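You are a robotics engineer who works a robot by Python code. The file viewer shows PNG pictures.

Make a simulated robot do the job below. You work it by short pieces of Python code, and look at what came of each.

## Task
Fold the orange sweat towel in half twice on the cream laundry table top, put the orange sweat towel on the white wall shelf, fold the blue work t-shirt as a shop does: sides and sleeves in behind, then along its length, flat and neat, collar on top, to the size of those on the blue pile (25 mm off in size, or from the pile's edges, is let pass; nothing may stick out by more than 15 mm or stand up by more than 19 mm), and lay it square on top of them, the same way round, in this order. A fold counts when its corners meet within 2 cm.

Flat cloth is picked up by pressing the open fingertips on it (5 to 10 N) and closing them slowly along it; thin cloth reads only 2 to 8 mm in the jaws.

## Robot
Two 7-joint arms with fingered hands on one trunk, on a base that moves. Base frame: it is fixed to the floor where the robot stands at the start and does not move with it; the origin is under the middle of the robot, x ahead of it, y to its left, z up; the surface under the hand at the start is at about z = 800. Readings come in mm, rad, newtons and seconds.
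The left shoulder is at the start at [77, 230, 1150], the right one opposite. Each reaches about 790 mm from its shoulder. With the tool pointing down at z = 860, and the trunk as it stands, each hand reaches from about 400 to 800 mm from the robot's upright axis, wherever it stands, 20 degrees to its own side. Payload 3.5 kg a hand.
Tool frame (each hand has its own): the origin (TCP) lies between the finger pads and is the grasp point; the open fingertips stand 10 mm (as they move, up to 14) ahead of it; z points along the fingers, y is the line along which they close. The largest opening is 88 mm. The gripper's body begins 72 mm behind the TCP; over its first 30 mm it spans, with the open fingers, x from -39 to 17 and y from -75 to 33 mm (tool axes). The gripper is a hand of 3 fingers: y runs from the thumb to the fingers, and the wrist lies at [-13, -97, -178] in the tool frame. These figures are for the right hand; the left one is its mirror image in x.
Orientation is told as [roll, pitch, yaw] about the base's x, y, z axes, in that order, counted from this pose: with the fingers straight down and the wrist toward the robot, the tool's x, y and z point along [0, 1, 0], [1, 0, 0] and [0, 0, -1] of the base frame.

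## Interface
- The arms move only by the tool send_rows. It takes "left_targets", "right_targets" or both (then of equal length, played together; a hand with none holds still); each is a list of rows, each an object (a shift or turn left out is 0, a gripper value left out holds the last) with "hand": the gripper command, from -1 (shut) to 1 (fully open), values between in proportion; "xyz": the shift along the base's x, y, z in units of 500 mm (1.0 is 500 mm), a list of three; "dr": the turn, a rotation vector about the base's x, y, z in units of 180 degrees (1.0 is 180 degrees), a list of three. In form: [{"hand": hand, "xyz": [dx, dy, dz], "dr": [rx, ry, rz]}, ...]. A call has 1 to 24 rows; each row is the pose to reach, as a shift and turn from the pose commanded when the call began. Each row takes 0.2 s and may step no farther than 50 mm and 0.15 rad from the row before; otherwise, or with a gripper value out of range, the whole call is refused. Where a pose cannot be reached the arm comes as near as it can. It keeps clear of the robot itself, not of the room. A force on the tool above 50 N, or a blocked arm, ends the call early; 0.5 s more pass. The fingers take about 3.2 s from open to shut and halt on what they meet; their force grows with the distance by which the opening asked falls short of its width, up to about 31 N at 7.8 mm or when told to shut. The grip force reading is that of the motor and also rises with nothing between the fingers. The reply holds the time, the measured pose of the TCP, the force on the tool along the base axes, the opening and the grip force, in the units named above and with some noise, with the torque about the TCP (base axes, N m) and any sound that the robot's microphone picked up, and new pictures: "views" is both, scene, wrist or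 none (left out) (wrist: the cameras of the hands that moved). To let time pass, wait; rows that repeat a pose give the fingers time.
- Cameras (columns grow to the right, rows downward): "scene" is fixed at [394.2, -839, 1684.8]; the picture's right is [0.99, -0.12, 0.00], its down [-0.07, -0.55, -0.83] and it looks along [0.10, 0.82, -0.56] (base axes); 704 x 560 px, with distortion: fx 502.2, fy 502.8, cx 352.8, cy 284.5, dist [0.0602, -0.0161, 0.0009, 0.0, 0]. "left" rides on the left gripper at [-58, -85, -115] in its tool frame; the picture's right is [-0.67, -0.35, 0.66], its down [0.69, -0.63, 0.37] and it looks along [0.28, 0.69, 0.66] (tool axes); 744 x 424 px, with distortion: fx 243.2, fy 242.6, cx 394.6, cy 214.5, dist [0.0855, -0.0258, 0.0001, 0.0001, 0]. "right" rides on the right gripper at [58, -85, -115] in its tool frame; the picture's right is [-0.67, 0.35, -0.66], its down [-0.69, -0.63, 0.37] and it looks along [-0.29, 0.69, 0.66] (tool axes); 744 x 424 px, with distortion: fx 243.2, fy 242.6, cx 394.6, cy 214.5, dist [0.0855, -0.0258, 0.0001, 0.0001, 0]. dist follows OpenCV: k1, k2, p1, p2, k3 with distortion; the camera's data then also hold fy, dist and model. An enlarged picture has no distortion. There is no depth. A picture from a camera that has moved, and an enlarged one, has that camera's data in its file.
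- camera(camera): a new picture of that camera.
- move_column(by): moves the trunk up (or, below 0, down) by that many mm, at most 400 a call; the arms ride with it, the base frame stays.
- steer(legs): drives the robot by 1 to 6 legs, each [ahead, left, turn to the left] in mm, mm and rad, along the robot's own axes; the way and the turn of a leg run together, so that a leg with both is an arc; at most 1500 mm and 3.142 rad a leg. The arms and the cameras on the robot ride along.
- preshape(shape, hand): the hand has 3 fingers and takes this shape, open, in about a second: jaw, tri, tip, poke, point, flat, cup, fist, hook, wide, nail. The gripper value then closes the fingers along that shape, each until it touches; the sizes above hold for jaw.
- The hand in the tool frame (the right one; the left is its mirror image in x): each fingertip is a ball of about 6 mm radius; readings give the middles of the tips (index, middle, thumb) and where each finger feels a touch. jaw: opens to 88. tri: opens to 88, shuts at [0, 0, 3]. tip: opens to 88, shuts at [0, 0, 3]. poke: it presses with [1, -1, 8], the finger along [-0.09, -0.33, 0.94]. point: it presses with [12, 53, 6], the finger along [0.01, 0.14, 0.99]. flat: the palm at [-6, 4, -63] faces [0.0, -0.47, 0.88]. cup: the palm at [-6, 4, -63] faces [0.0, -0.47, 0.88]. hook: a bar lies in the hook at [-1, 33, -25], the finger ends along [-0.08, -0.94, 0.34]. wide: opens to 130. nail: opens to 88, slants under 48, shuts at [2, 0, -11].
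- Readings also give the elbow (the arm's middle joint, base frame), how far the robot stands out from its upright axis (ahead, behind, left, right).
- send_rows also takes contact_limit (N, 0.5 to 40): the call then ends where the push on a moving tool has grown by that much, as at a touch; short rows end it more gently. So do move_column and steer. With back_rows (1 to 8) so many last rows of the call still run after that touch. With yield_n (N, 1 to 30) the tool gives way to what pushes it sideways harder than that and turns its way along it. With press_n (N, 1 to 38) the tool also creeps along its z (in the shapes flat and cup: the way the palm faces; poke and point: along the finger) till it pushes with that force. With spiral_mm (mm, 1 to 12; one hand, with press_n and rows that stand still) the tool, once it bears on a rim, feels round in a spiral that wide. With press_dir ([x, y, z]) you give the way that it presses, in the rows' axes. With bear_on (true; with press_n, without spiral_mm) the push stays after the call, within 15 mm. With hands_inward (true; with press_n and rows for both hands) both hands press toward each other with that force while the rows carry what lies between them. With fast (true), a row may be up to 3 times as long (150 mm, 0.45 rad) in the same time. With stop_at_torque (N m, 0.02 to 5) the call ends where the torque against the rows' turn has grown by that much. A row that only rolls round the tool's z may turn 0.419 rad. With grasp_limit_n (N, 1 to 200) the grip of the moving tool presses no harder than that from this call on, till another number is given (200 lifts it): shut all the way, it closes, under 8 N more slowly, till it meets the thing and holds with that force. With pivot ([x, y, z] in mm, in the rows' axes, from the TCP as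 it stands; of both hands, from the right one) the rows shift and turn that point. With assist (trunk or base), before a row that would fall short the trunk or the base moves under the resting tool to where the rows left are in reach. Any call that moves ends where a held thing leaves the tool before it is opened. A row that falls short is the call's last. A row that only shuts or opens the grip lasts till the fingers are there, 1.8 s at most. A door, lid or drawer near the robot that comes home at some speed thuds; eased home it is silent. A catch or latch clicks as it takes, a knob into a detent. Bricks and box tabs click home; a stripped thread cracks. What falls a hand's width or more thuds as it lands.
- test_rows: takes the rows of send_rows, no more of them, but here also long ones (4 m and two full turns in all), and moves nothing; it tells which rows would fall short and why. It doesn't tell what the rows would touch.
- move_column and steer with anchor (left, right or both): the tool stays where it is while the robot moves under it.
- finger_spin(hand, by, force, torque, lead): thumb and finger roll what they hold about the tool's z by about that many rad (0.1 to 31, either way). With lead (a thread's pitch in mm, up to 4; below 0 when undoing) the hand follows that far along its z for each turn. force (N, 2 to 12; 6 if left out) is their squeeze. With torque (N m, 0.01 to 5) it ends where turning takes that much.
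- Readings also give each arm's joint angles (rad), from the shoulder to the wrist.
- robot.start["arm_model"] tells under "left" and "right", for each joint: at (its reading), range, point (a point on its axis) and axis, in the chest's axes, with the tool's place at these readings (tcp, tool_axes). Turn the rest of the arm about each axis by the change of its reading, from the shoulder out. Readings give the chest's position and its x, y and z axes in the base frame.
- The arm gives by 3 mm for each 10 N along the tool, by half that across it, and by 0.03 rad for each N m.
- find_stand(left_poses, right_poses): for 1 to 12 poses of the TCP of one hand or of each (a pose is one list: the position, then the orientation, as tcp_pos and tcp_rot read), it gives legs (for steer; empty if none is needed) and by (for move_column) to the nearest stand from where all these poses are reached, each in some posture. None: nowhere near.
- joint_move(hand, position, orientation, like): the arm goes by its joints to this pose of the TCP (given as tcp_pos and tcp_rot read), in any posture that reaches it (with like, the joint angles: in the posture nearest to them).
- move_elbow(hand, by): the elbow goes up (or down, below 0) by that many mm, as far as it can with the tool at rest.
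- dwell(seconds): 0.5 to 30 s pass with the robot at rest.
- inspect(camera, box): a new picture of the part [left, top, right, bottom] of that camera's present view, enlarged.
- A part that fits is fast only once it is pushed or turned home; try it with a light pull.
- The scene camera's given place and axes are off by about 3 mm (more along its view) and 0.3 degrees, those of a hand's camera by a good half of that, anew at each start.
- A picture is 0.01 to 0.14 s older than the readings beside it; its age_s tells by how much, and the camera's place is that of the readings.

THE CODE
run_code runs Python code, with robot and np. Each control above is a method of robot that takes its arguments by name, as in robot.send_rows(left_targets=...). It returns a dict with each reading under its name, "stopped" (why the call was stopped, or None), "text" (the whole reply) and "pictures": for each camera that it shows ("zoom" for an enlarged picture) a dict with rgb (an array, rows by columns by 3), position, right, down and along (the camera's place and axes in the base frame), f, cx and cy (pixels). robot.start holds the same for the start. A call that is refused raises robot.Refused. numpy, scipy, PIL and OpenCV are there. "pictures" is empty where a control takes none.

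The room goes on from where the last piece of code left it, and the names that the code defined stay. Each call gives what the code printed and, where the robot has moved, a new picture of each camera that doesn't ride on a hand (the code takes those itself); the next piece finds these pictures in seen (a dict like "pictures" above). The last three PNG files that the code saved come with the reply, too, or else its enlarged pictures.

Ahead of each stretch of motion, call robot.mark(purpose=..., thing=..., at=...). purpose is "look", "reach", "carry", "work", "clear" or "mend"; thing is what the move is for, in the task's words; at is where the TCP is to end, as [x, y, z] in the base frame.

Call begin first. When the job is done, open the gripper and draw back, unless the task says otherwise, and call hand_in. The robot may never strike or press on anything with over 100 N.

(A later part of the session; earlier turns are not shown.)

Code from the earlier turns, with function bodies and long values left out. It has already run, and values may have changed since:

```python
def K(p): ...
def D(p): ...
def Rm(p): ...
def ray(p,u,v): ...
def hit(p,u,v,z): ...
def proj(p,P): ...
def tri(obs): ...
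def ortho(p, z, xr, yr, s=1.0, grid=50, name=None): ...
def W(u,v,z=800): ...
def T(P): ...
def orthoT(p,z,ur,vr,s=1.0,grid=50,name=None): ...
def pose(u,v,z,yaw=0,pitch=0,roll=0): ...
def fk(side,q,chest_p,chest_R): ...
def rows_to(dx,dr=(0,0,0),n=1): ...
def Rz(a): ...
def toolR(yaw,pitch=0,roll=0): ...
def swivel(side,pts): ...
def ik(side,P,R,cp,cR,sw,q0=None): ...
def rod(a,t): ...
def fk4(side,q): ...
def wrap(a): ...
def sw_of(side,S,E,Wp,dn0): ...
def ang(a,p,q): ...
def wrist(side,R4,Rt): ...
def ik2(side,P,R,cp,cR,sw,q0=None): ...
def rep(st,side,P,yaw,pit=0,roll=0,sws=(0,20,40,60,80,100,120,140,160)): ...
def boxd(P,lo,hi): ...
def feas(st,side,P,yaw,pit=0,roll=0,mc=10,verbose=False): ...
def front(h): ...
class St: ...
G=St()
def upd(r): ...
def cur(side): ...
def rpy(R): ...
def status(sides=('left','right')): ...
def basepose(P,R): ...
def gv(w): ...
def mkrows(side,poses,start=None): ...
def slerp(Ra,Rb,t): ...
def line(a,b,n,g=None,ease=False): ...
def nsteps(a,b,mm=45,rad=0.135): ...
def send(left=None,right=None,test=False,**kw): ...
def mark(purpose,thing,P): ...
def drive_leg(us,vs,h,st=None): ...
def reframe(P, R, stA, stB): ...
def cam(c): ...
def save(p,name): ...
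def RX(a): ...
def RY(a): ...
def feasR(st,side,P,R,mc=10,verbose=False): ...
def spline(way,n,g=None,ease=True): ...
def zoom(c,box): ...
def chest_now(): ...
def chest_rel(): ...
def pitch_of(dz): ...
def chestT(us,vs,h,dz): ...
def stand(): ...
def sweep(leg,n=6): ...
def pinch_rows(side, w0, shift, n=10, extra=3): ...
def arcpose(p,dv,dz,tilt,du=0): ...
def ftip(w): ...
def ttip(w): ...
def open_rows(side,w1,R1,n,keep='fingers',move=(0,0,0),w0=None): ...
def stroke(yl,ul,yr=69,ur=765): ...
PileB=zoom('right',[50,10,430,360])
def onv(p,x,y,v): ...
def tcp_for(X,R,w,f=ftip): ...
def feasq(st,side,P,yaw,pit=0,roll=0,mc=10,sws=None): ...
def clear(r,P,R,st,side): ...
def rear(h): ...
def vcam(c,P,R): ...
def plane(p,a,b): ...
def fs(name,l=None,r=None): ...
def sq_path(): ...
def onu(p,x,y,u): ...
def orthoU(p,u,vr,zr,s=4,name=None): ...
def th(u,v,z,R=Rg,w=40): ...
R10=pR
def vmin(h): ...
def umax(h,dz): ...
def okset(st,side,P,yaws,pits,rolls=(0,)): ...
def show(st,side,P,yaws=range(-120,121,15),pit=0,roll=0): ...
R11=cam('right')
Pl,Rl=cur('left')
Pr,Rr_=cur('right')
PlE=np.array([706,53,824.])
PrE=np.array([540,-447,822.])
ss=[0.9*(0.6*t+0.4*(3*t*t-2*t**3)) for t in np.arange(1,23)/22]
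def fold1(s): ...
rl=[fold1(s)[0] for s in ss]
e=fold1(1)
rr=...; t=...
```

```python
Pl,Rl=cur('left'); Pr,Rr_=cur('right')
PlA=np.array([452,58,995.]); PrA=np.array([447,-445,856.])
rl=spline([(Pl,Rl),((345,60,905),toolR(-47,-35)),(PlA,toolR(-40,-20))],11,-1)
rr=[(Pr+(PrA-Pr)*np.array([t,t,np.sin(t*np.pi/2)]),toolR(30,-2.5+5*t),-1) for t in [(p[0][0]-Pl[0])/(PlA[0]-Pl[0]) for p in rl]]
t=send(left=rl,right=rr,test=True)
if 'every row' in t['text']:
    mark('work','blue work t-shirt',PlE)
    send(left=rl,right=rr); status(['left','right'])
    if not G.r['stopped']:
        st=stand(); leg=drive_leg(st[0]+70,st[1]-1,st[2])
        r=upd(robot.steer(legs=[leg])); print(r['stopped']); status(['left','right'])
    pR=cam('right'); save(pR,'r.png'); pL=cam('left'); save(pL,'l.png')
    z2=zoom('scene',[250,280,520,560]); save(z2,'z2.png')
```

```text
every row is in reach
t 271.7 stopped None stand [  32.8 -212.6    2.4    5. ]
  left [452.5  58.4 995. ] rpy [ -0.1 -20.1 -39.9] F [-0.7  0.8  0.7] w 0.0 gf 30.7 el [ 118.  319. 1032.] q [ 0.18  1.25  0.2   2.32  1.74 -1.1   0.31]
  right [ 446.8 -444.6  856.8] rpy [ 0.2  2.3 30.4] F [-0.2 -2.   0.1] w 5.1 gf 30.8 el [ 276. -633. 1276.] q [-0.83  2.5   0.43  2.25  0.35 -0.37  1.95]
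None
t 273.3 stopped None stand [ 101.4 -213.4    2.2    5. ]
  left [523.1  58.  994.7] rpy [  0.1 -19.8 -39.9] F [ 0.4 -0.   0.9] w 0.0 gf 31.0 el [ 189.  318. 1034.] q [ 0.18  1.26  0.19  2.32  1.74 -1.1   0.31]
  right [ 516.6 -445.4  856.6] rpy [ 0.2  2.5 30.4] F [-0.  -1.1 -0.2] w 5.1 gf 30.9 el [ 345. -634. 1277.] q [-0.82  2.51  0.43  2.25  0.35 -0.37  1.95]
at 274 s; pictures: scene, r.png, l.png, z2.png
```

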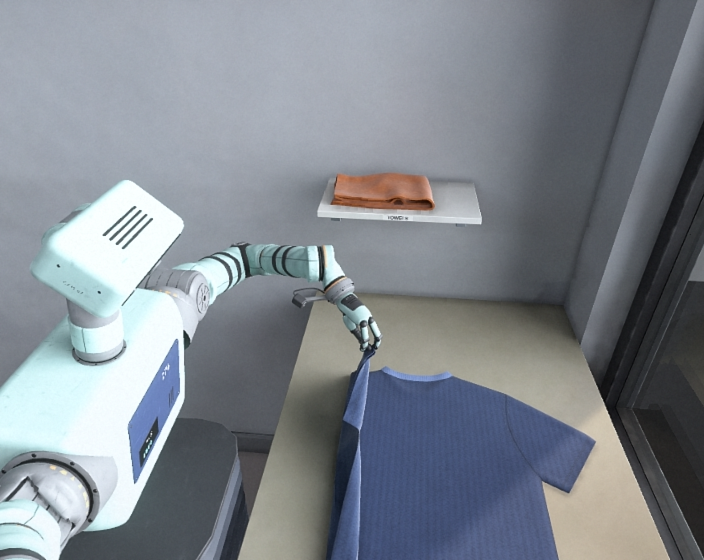

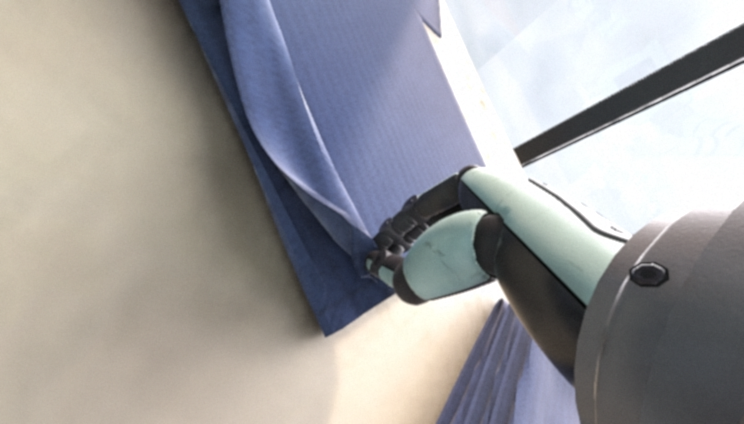

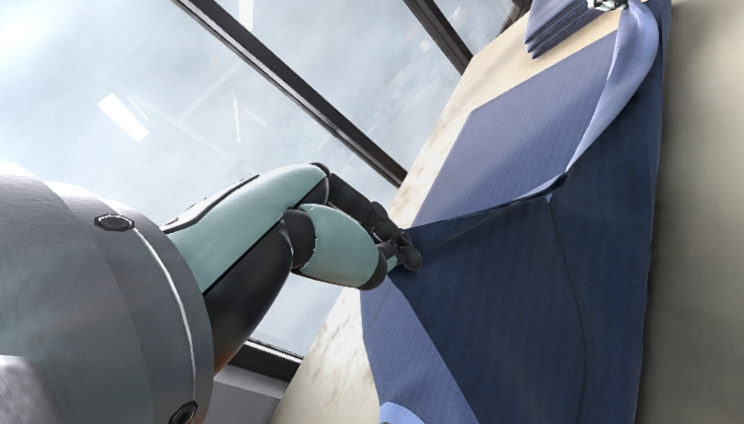

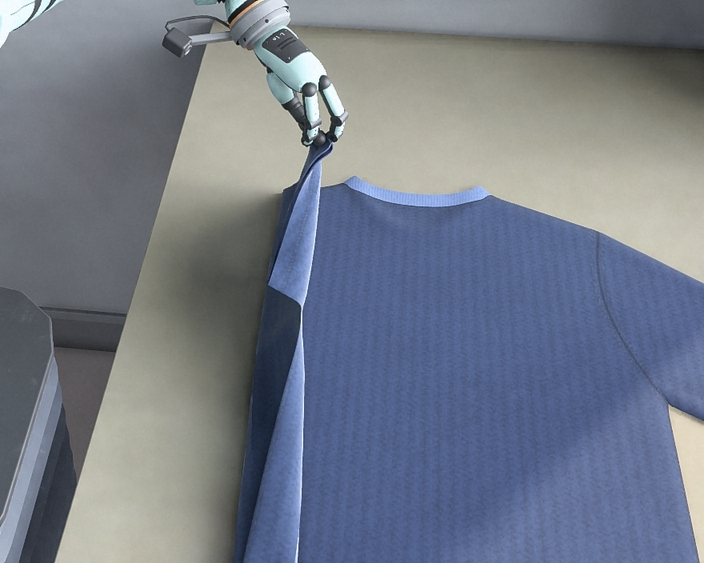

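```python
Pl,Rl=cur('left'); Pr,Rr_=cur('right')
rl=spline([(Pl,Rl),((600,56,970),toolR(-34,-10)),((668,54,902),toolR(-28,2)),((700,53,840),toolR(-24,10))],12,-1)
PrB=np.array([540,-447,830.])
rr=[(Pr+(PrB-Pr)*np.array([t,t,t*t]),toolR(30-4*t,2.5+9*t),-1) for t in [(p[0][0]-Pl[0])/(700-Pl[0]) for p in rl]]
t=send(left=rl,right=rr,test=True)
if 'every row' in t['text']:
    send(left=rl,right=rr); status(['left','right'])
    pS=cam('scene'); orthoT(pS,808,(380,1030),(-300,260),1.5,name='o.png')
    pR=cam('right'); save(pR,'r.png'); pL=cam('left'); save(pL,'l.png')
```

```text
every row is in reach
t 277.9 stopped None stand [ 101.1 -213.4    2.2    5. ]
  left [699.3  51.9 839.6] rpy [ -0.2  10.2 -24.4] F [-0.9  1.8  2. ] w 0.0 gf 31.3 el [ 382.  209. 1010.] q [ 0.99  0.84 -0.64  1.4   1.49 -1.46  0.52]
  right [ 540.3 -447.4  830.4] rpy [ 0.4 11.3 25.9] F [ 2.  -2.2 -0.7] w 5.1 gf 31.0 el [ 369. -629. 1245.] q [-1.05  2.55  0.69  2.05  1.12 -0.44  1.3 ]
at 278 s; pictures: scene, o.png, r.png, l.png
```

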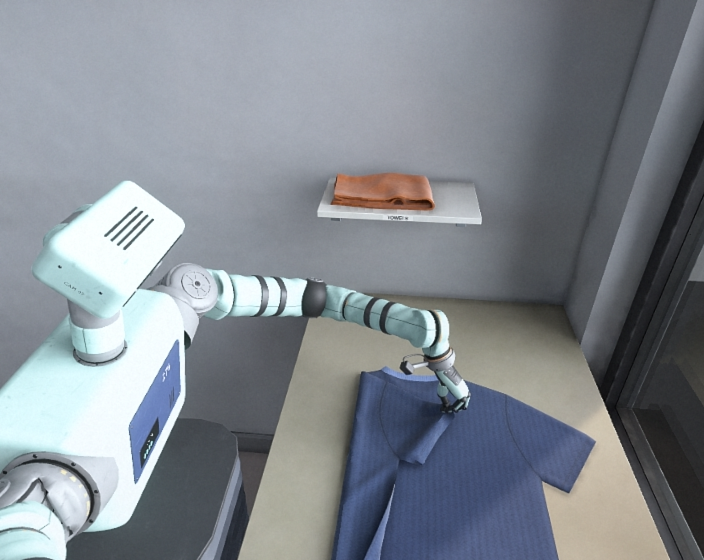

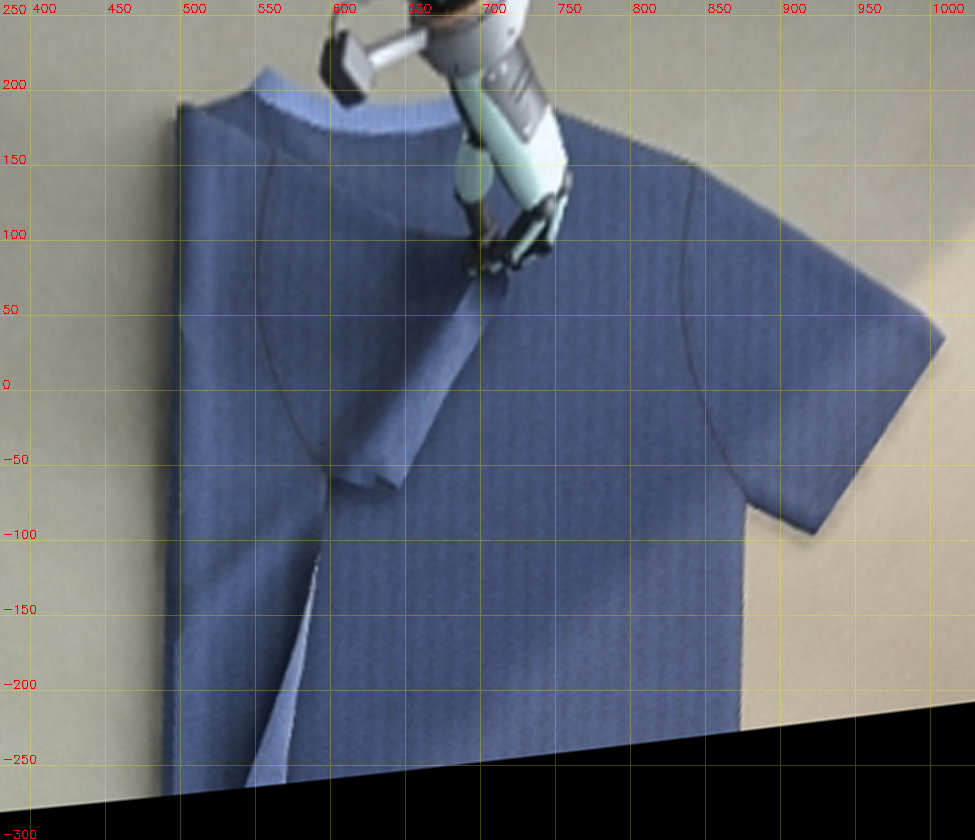

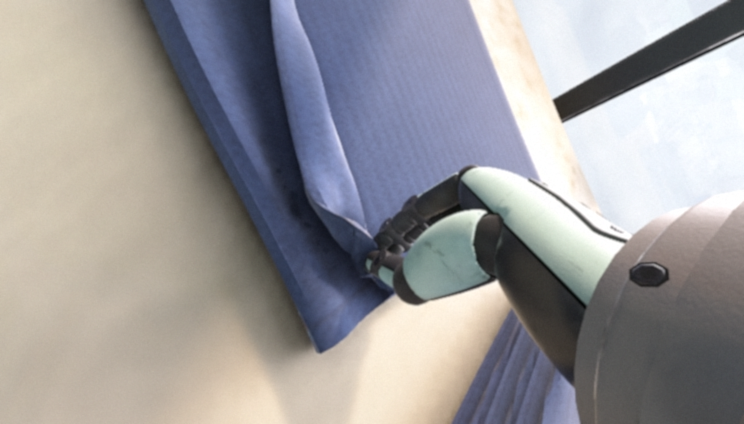

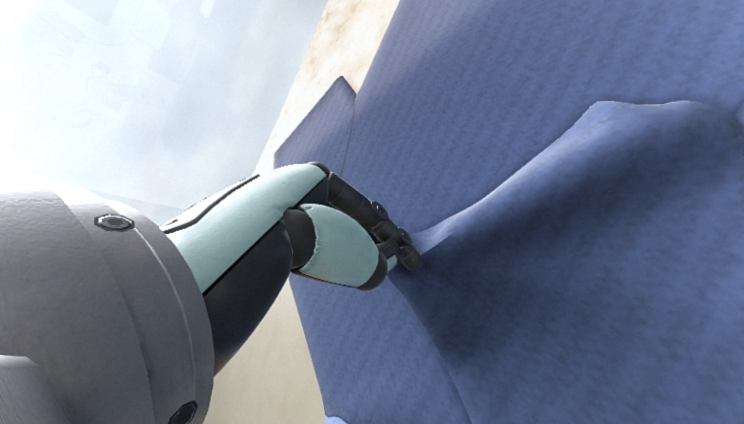

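```python
orthoT(pR,806,(420,680),(-540,-200),2.5,name='o.png')
z1=zoom('right',[240,130,440,370]); save(z1,'z1.png')
z2=zoom('scene',[320,360,500,560]); save(z2,'z2.png')
```

```text
at 278 s; pictures: o.png, z1.png, z2.png
```

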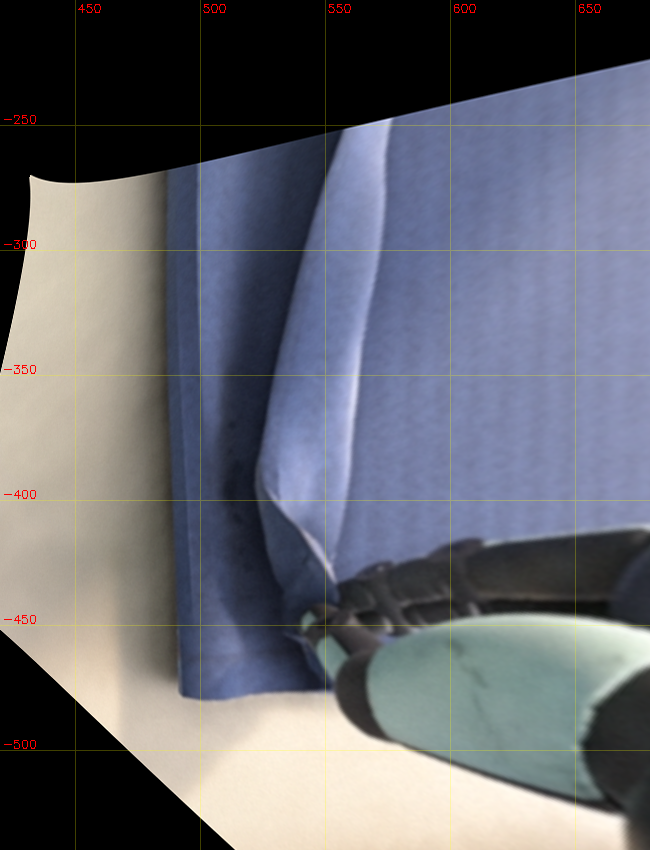

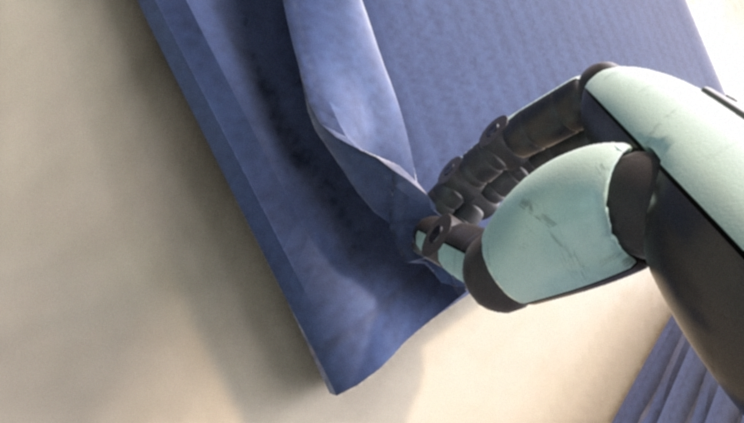

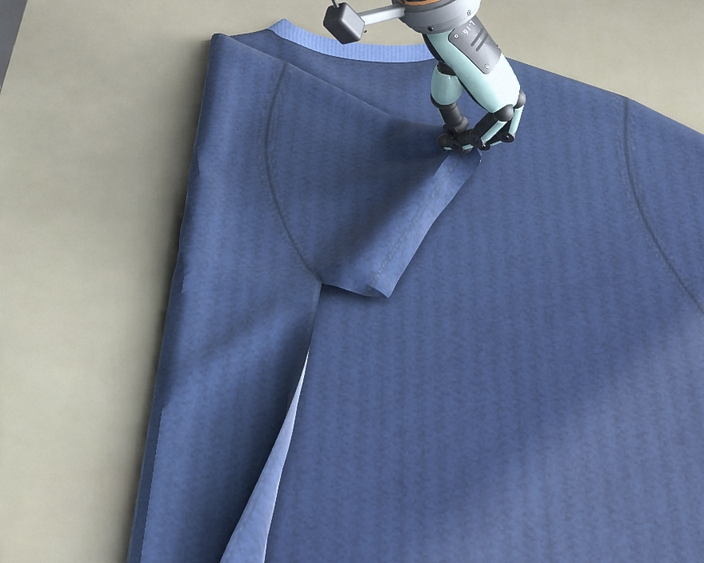

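```python
Pl,Rl=cur('left'); Pr,Rr_=cur('right')
mark('clear','blue work t-shirt',Pl+np.array([20,0,-10]))
a=line((Pl,Rl),(Pl+np.array([5,0,-12]),toolR(-22,14)),2,-1); b=line((Pr,Rr_),(Pr+np.array([2,0,-6]),Rr_),2,-1)
def opening(P,R,w1,n,move,w0=0):
    X=P+R@ttip(w0); return [(X+np.array(move)*i/n-R@ttip(w0+(w1-w0)*i/n),R,gv(w0+(w1-w0)*i/n)) for i in range(1,n+1)]
a+=opening(a[-1][0],a[-1][1],30,6,(2,0,0)); b+=opening(b[-1][0],b[-1][1],30,6,(2,0,0))
a+=[a[-1]]; b+=[b[-1]]
t=send(left=a,right=b,test=True)
if 'every row' in t['text']:
    send(left=a,right=b); status(['left','right'])
    z1=zoom('right',[200,60,480,380]); save(z1,'z1.png')
    z2=zoom('scene',[320,360,500,560]); save(z2,'z2.png'); save(cam('left'),'l.png')
```

```text
right hand would fall short: row 7, 8, 9 (row 7: joint 1, 2 at its end (1 is at the shoulder); short by 3.0 mm and 0.0 rad; another posture of the arm reaches the last pose; with assist the robot looks for a place from which the rows are in reach)
at 278 s; pictures: scene
```

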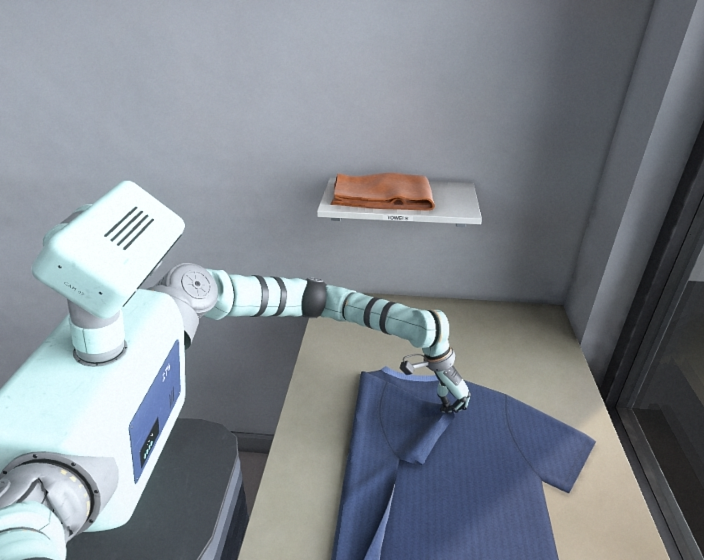

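```python
b=line((Pr,Rr_),(Pr+np.array([2,0,-6]),toolR(26,8)),2,-1)
X=b[-1][0]+b[-1][1]@ttip(0)
for i in range(1,7):
    w=30*i/6; Rt=toolR(26-i,8-10*i/6); b.append((X+np.array([2,0,0])*i/6-Rt@ttip(w),Rt,gv(w)))
b+=[b[-1]]
t=send(left=a,right=b,test=True)
if 'every row' in t['text']:
    send(left=a,right=b); status(['left','right'])
    z1=zoom('right',[200,60,480,380]); save(z1,'z1.png')
    z2=zoom('scene',[320,360,500,560]); save(z2,'z2.png'); save(cam('left'),'l.png')
```

```text
every row is in reach
t 280.4 stopped None stand [ 101.1 -213.4    2.2    5. ]
  left [719.9  47.4 824.5] rpy [  0.1  14.1 -21.7] F [-0.6  0.9  2.3] w 31.8 gf 0.1 el [ 405.  179. 1014.] q [ 1.07  0.74 -0.69  1.2   1.48 -1.49  0.5 ]
  right [ 557.7 -443.2  825.7] rpy [-0.2 -1.8 20. ] F [ 1.5 -1.  -1. ] w 30.3 gf 0.1 el [ 367. -642. 1227.] q [-1.18  2.52  0.74  2.11  0.4  -0.59  2.05]
at 281 s; pictures: scene, z1.png, z2.png, l.png
```

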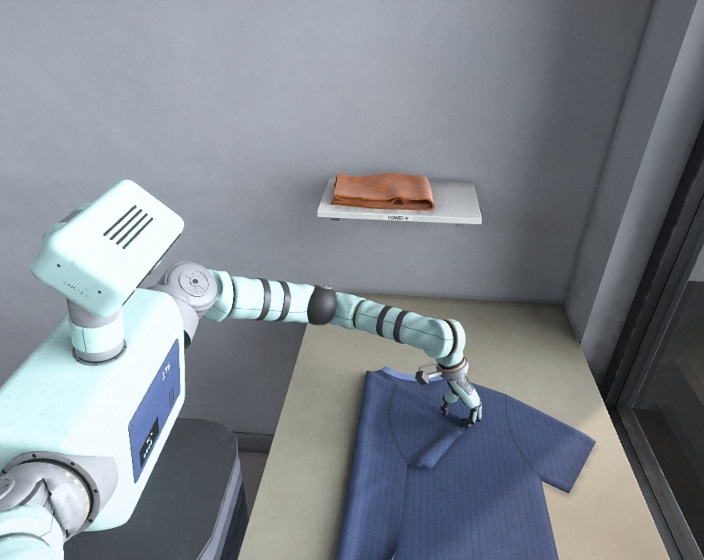

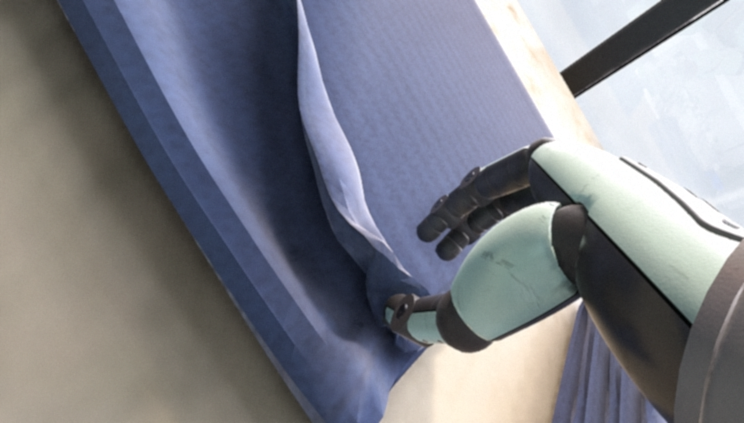

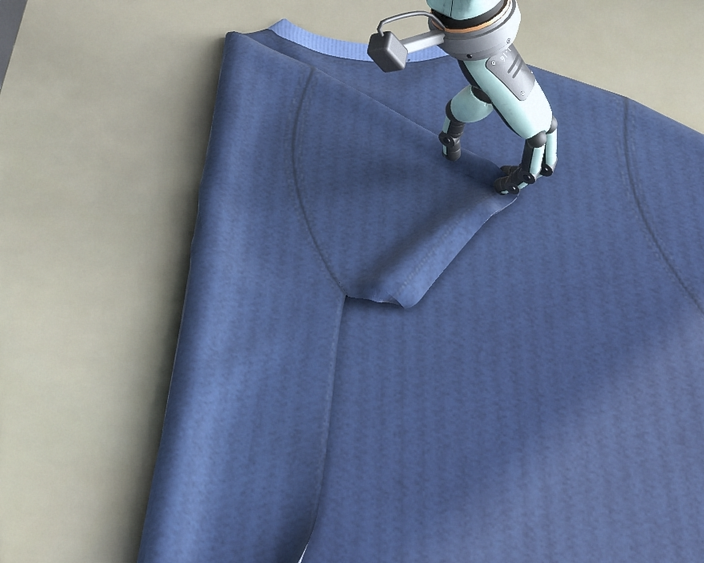

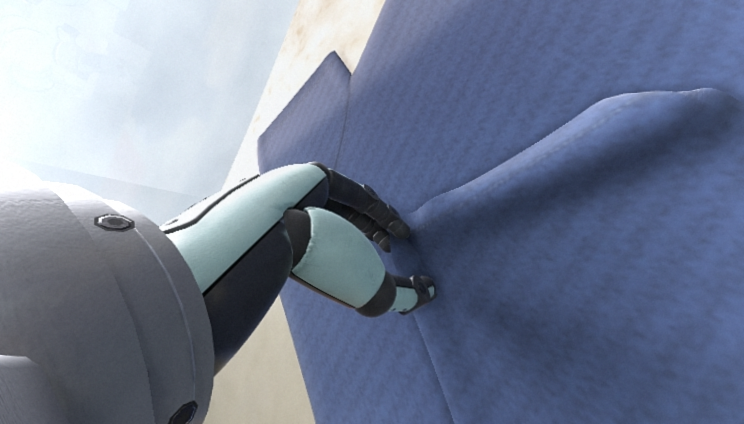

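```python
pS=cam('scene'); orthoT(pS,808,(430,900),(-300,260),1.6,name='o.png')
pR=cam('right'); orthoT(pR,806,(420,680),(-540,-200),2.5,name='o2.png')
z1=zoom('right',[300,200,440,380]); save(z1,'z1.png')
```

```text
at 281 s; pictures: o.png, o2.png, z1.png
```

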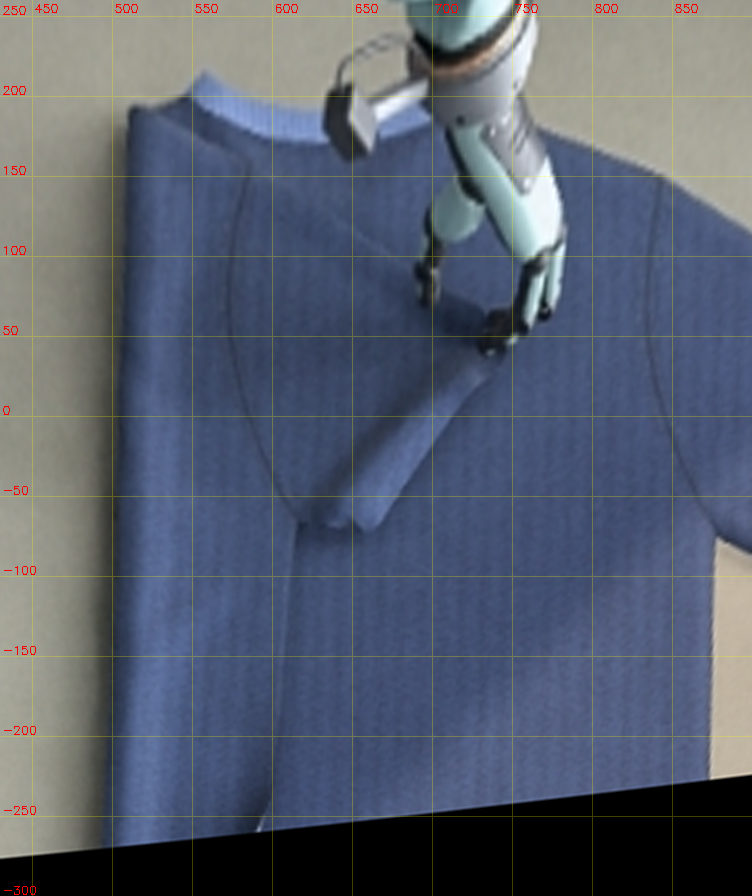

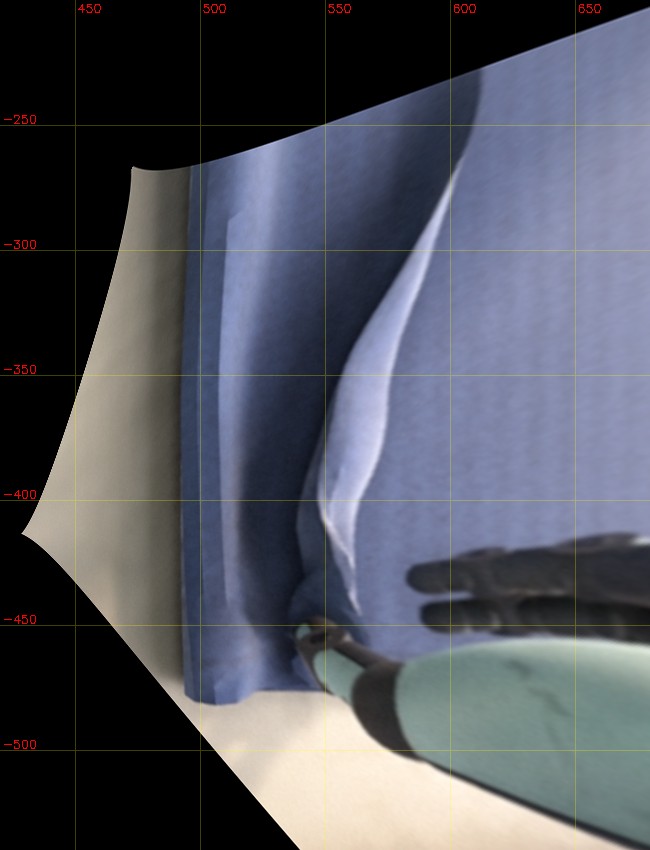

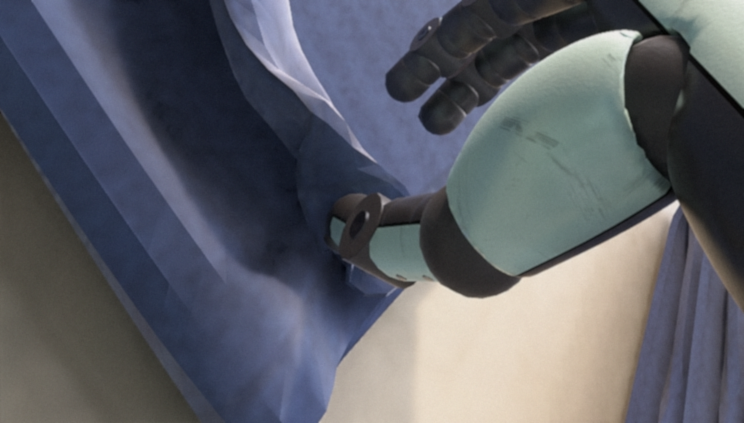

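```python
z1=zoom('left',[360,180,470,320]); save(z1,'z1.png')
z2=zoom('scene',[430,395,490,440]); save(z2,'z2.png')
for s in('left','right'):
    P,R=cur(s); print([np.round(P+R@np.array(x),1) for x in G.last[s+'_fingertips']])
print(G.r['text'])
```

```text
[array([738.8,  33.7, 815.8]), array([741.6,  49.5, 816.3]), array([699.7,  54.4, 827.1])]
[array([ 575.4, -431. ,  823.2]), array([ 580.7, -444.3,  823.5]), array([ 536.4, -450.2,  823. ])]
time_s: 280.4
left_tcp_pos: [712.1, -115.8, 824.5]
left_tcp_rot: [0.002, 0.246, -0.606]
left_force: [-0.4, 1.0, 2.3]
left_torque: [-0.11, -0.16, 0.12]
left_grip_width: 31.8
left_gripper_force: 0.1
left_shape: jaw
left_fingertips: [[-5.7, 24.0, 2.9], [10.0, 20.8, 3.3], [-0.9, -21.4, 2.7]]
left_joint angles: [1.07, 0.745, -0.688, 1.201, 1.475, -1.487, 0.504]
left_elbow: [435.0, 83.0, 1014.0]
right_tcp_pos: [443.7, -557.3, 825.7]
right_tcp_rot: [-0.004, -0.031, 0.122]
right_force: [1.2, -1.3, -1.0]
right_torque: [0.11, 0.14, 0.04]
right_grip_width: 30.3
right_gripper_force: 0.1
right_shape: jaw
right_fingertips: [[5.4, 20.7, 3.1], [-8.9, 21.2, 2.9], [0.7, -22.5, 2.0]]
right_joint angles: [-1.175, 2.515, 0.738, 2.108, 0.405, -0.59, 2.049]
right_elbow: [213.0, -708.0, 1227.0]
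left joints allow a turn about the tool's z of: [0.873, -1.745]
right joints allow a turn about the tool's z of: [0.175, -0.349]
trunk travel left (down, up): [-206.0, 249.0]
robot x, y, heading: [50.5, -230.7, -0.188]
stands out: [690.0, 260.0, 460.0, 520.0]
chest position: [74.0, -233.8, 1128.8]
chest axes: [[0.9684, -0.1864, -0.1656], [0.1891, 0.982, 0.0002], [0.1626, -0.0315, 0.9862]]
stops so far: 2
at 281 s; pictures: z1.png, z2.png
```

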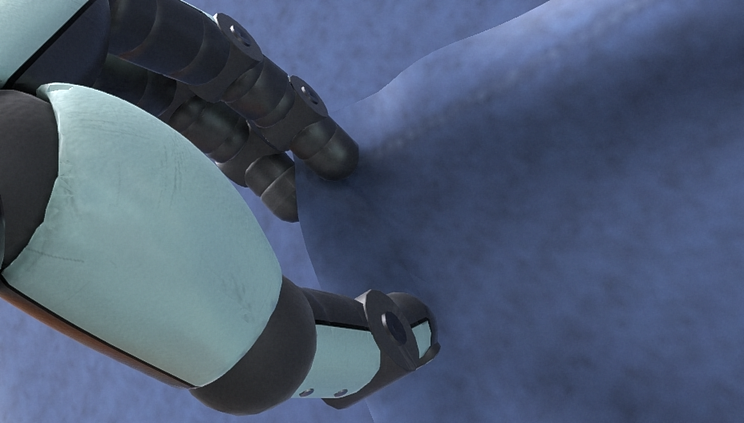

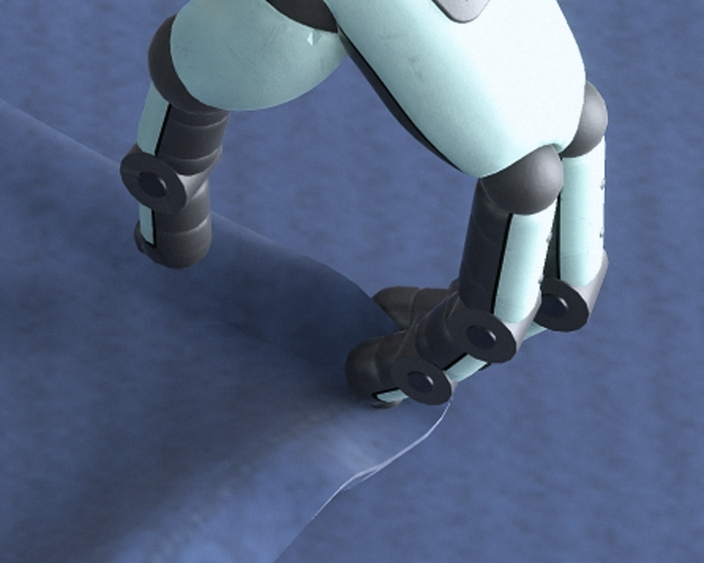

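```python
Pl,Rl=cur('left'); Pr,Rr_=cur('right')
a=spline([(Pl,Rl),(Pl+np.array([-2,16,6]),Rl),(Pl+np.array([0,26,30]),toolR(-18,6)),(Pl+np.array([10,25,90]),toolR(-10,-5))],9,gv(32),ease=False)
X=Pr+Rr_@ttip(30)
def thp(d,yaw,pit): R=toolR(yaw,pit); return (X+np.array(d)-R@ttip(30),R)
b=spline([(Pr,Rr_),thp((18,0,2),20,-9),thp((34,-2,12),20,-16),thp((45,-8,75),18,-18)],9,gv(30),ease=False)
t=send(left=a,right=b,test=True)
if 'every row' in t['text']:
    mark('clear','blue work t-shirt',a[-1][0])
    send(left=a,right=b); status(['left','right'])
    pS=cam('scene'); orthoT(pS,808,(430,1030),(-300,260),1.6,name='o.png')
    pR=cam('right'); save(pR,'r.png'); pL=cam('left'); save(pL,'l.png')
```

```text
every row is in reach
t 283.5 stopped None stand [ 101.1 -213.4    2.2    5. ]
  left [730.   72.5 914.7] rpy [ 0.1 -5.3 -9.9] F [0.3 1.7 1.1] w 31.8 gf 0.0 el [ 368.  233. 1024.] q [ 0.96  0.94 -0.55  1.57  1.27 -1.35  0.81]
  right [ 600.9 -452.   906.4] rpy [ -0.1 -18.   17.8] F [ 0.7 -2.5  0.3] w 30.3 gf 0.1 el [ 337. -650. 1265.] q [-0.88  2.44  0.54  2.18  0.06 -0.66  2.44]
at 284 s; pictures: scene, o.png, r.png, l.png
```

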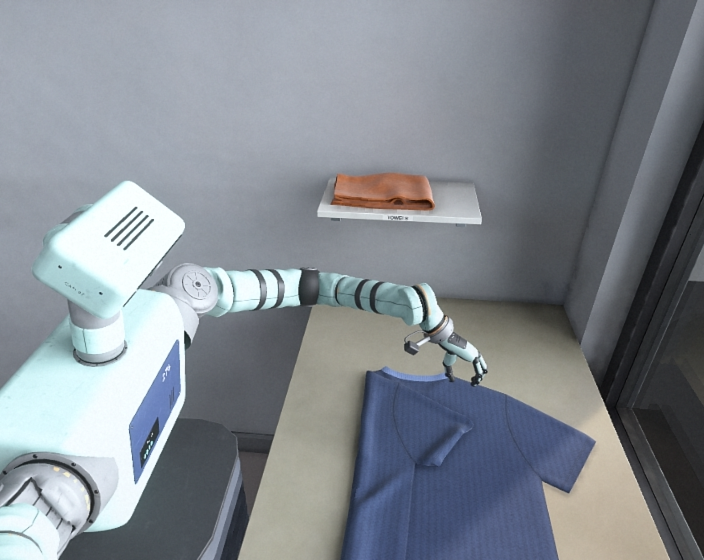

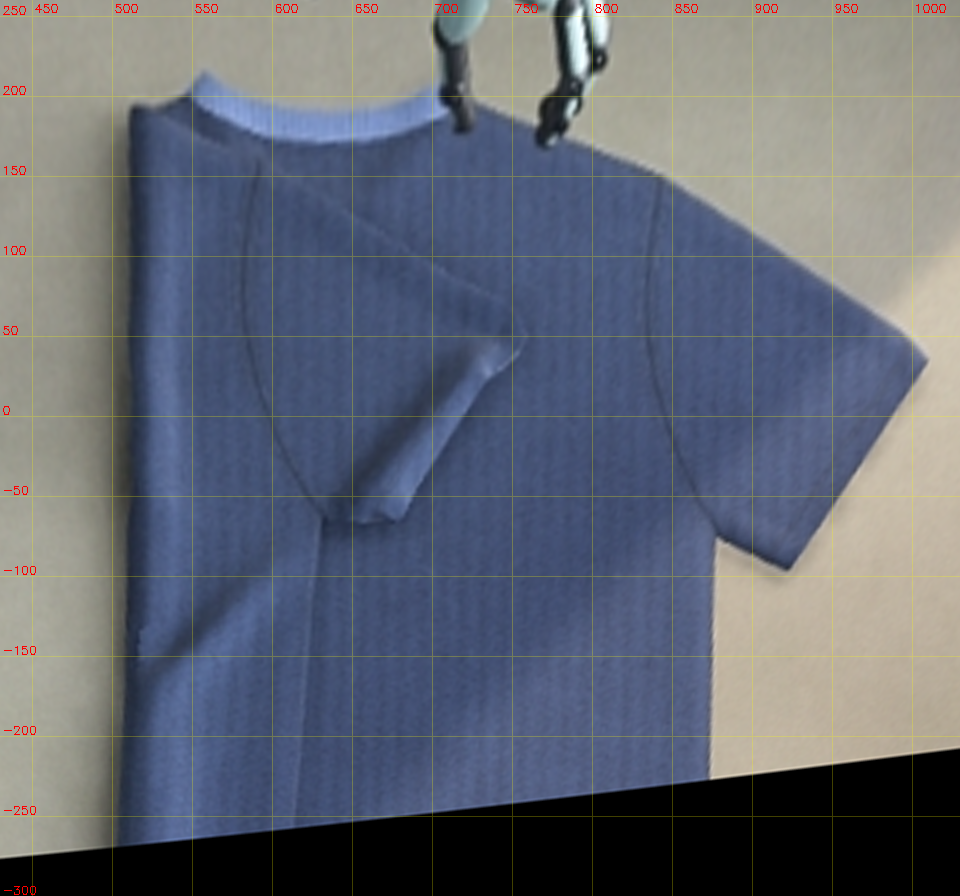

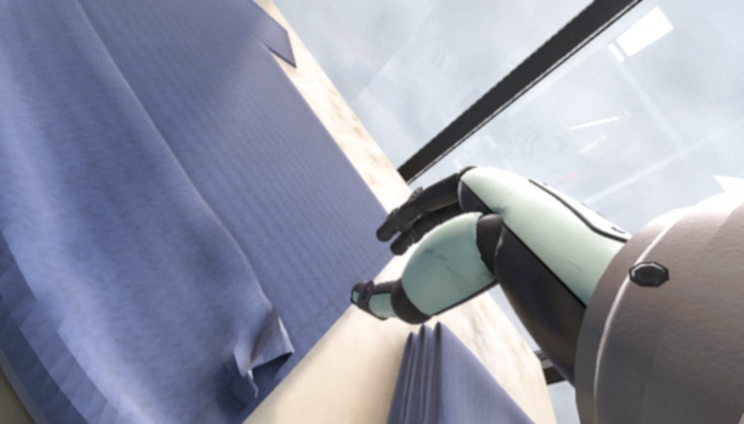

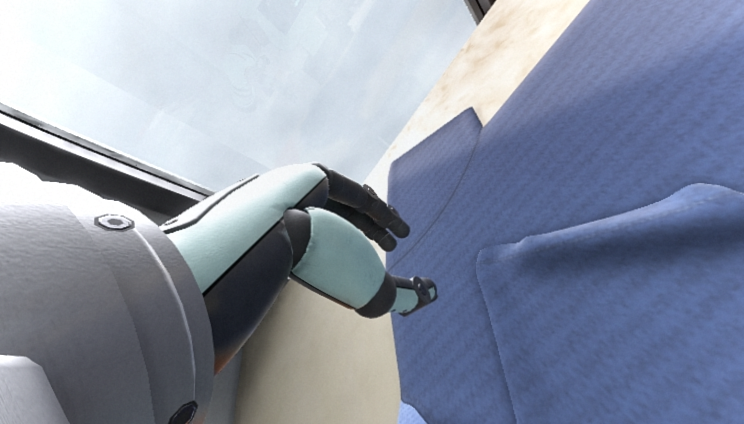

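```python
z1=zoom('right',[170,280,340,424]); save(z1,'z1.png')
z2=zoom('scene',[390,400,490,480]); save(z2,'z2.png')
orthoT(pR,808,(440,940),(-640,-100),1.6,name='o.png')
```

```text
at 284 s; pictures: z1.png, z2.png, o.png
```

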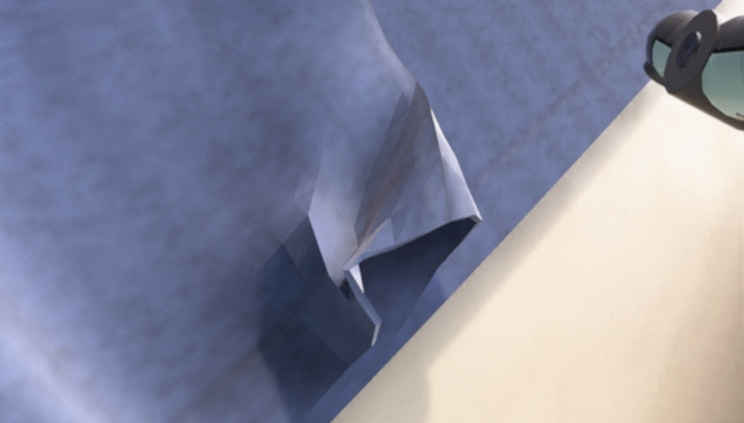

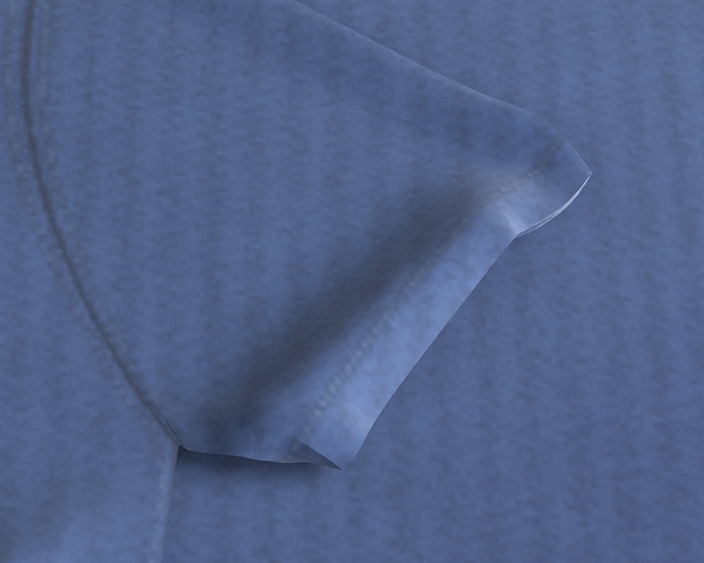

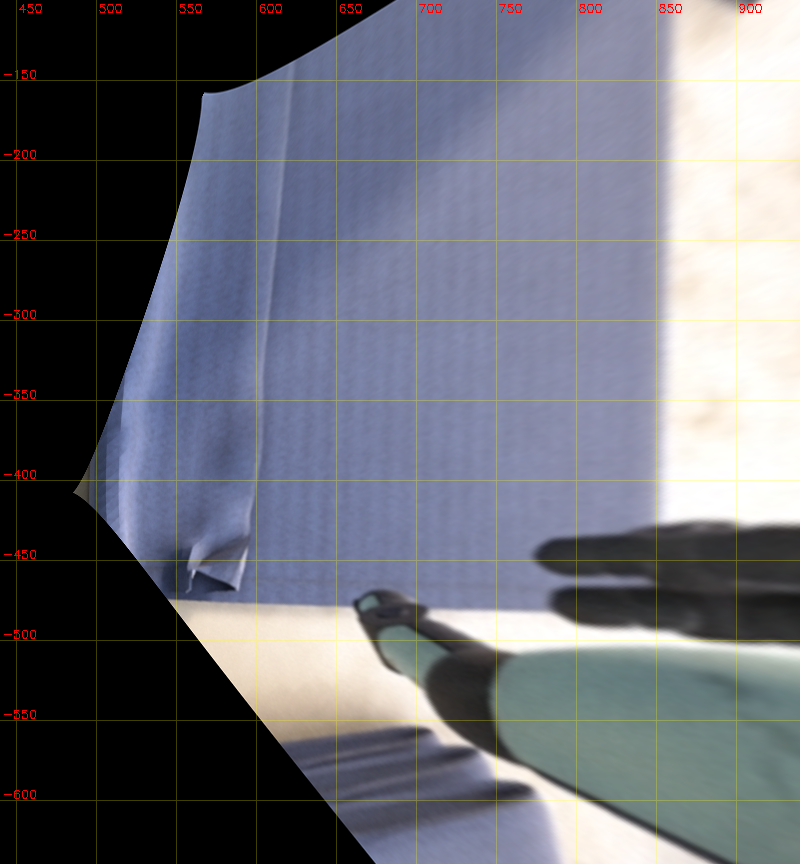

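```python
X=W(575,-460,820); print(proj(pL,np.array([X])))
z3=zoom('right',[380,300,560,424]); save(z3,'z3.png'); PileC=z3; R12=pR
save(pL,'l.png')
```

```text
[[-10000. -10000.]]
at 284 s; pictures: z3.png, l.png
```

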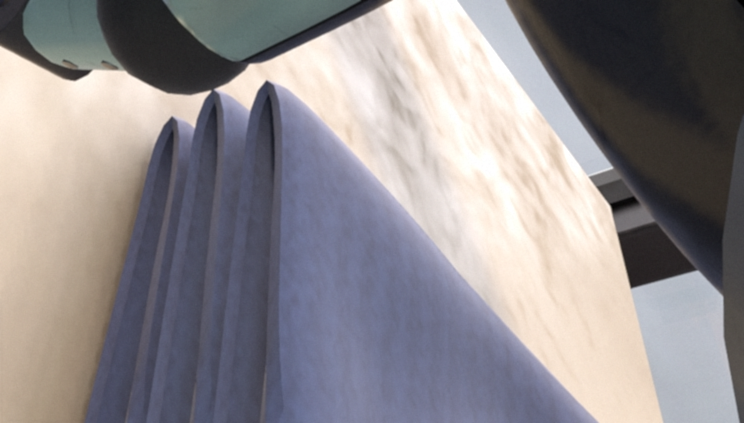

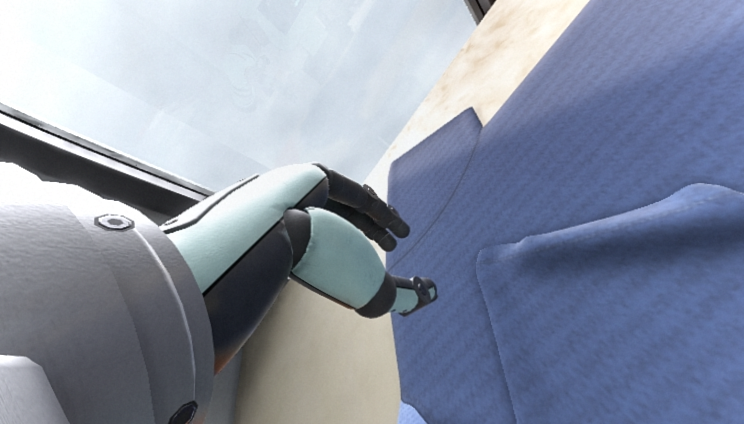

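```python
for px,z in (((268,82),847),((214,92),827),((173,118),808)): print(np.round(T(hit(PileC,*px,z)),1))
print('along top +v edge',np.round(T(hit(PileC,265,420,850)),1),'along fold edge',np.round(T(hit(PileC,598,420,851)),1))
im1=orthoT(R10,853,(340,800),(-920,-520),1.5,name='o.png')
im2=orthoT(R11,853,(340,800),(-920,-520),1.5,name='o2.png')
for nm in ('R7','R8','R9','PileB'): print(nm,np.round(T(globals()[nm]['position'])))
orthoT(PileB,853,(340,800),(-920,-520),1.5,name='o3.png')
```

```text
[ 708.3 -558.2  847. ]
[ 710.5 -555.   827. ]
[ 710. -557.  808.]
along top +v edge [ 617.4 -578.4  850. ] along fold edge [ 743.4 -737.1  851. ]
R7 [ 399. -551. 1154.]
R8 [ 382. -537. 1155.]
R9 [ 370. -645. 1065.]
PileB [ 399. -551. 1154.]
at 284 s; pictures: o.png, o2.png, o3.png
```

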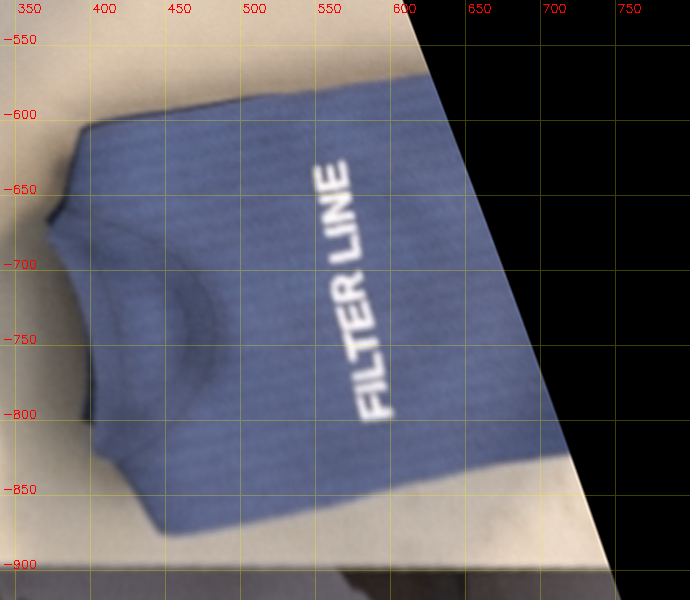

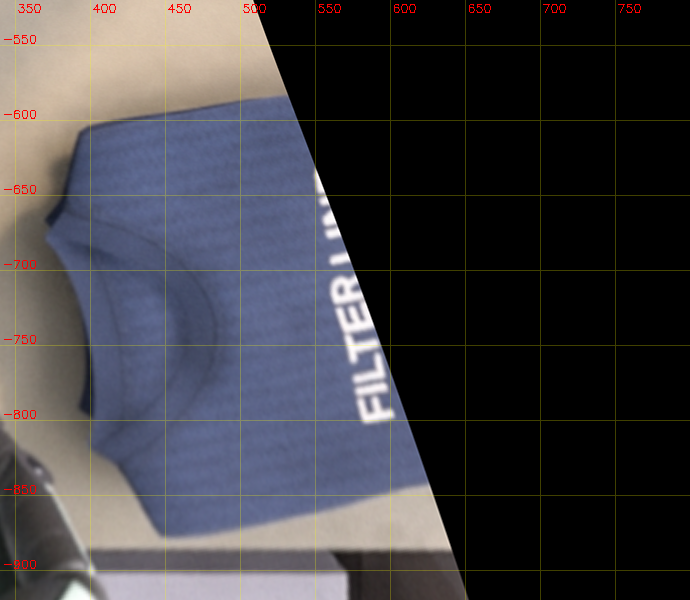

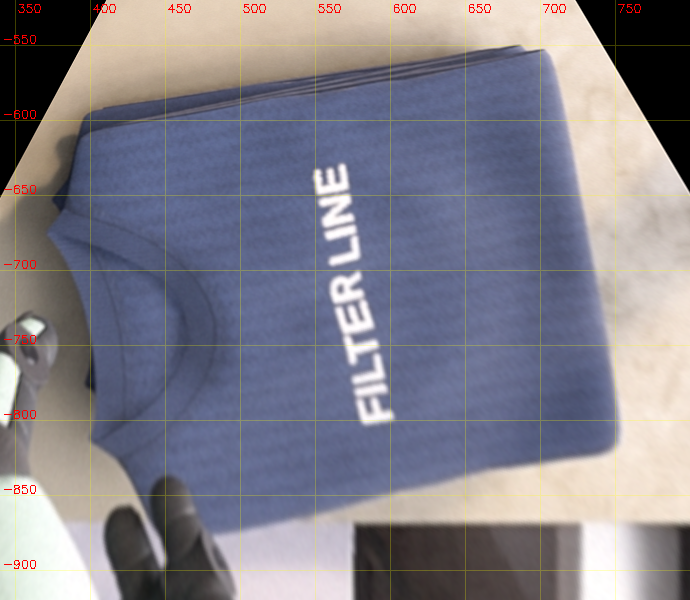

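```python
Pl,Rl=cur('left'); Pr,Rr_=cur('right')
a=line((Pl,Rl),((825,42,1005),toolR(8,-6)),5,gv(36),ease=True)
b=line((Pr,Rr_),((620,-450,1015),toolR(10,-14)),5,gv(36),ease=True)
t=send(left=a,right=b,test=True)
if 'every row' in t['text']:
    mark('reach','blue work t-shirt',(975,32,815))
    send(left=a,right=b); status(['left','right'])
    pR=cam('right'); save(pR,'r.png')
    c,Rc=chestT(*stand()); Pj=np.array([735,-462,1005.]); Rj=toolR(-20,-4)
    r=ik2('right',Pj,Rj,c,Rc,55); like=[float(x) for x in np.r_[r['q4'],[w for w in r['wr'] if w[1]<0][0]]]; print(np.round(like,2))
    pos,ori=basepose(Pj,Rj)
    try:
        r=upd(robot.joint_move(hand='right',position=pos,orientation=ori,like=like)); print(r['stopped']); status(['right'])
    except robot.Refused as e: print('refused',e)
    pR2=cam('right'); save(pR2,'r2.png')
    pS=cam('scene'); orthoT(pS,808,(430,1030),(-300,260),1.6,name='o.png')
```

```text
every row is in reach
t 285.1 stopped None stand [ 101.1 -213.4    2.2    5. ]
  left [ 824.1   40.9 1005.3] rpy [-0.  -5.7  8. ] F [-0.1  1.9  0.2] w 35.1 gf 0.2 el [ 451.  140. 1089.] q [ 1.39  0.69 -0.63  1.08  1.16 -1.54  1.05]
  right [ 620.8 -450.3 1015.3] rpy [  0.1 -14.1  10.3] F [ 0.7 -2.5 -0.3] w 35.4 gf 0.0 el [ 294. -629. 1329.] q [-0.37  2.48  0.39  2.17  0.93 -0.51  1.84]
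[ 1.11  0.83 -0.44  1.66  1.31 -2.14  1.68]
None
t 287.8 stopped None stand [ 101.1 -213.3    2.2    5. ]
  right [ 735.6 -462.  1004.4] rpy [ -0.1  -3.9 -19.8] F [0.  0.  1.6] w 35.4 gf 0.0 el [ 433. -603. 1044.] q [ 1.12  0.85 -0.44  1.66  1.32 -2.14  1.68]
at 288 s; pictures: scene, r.png, r2.png, o.png
```

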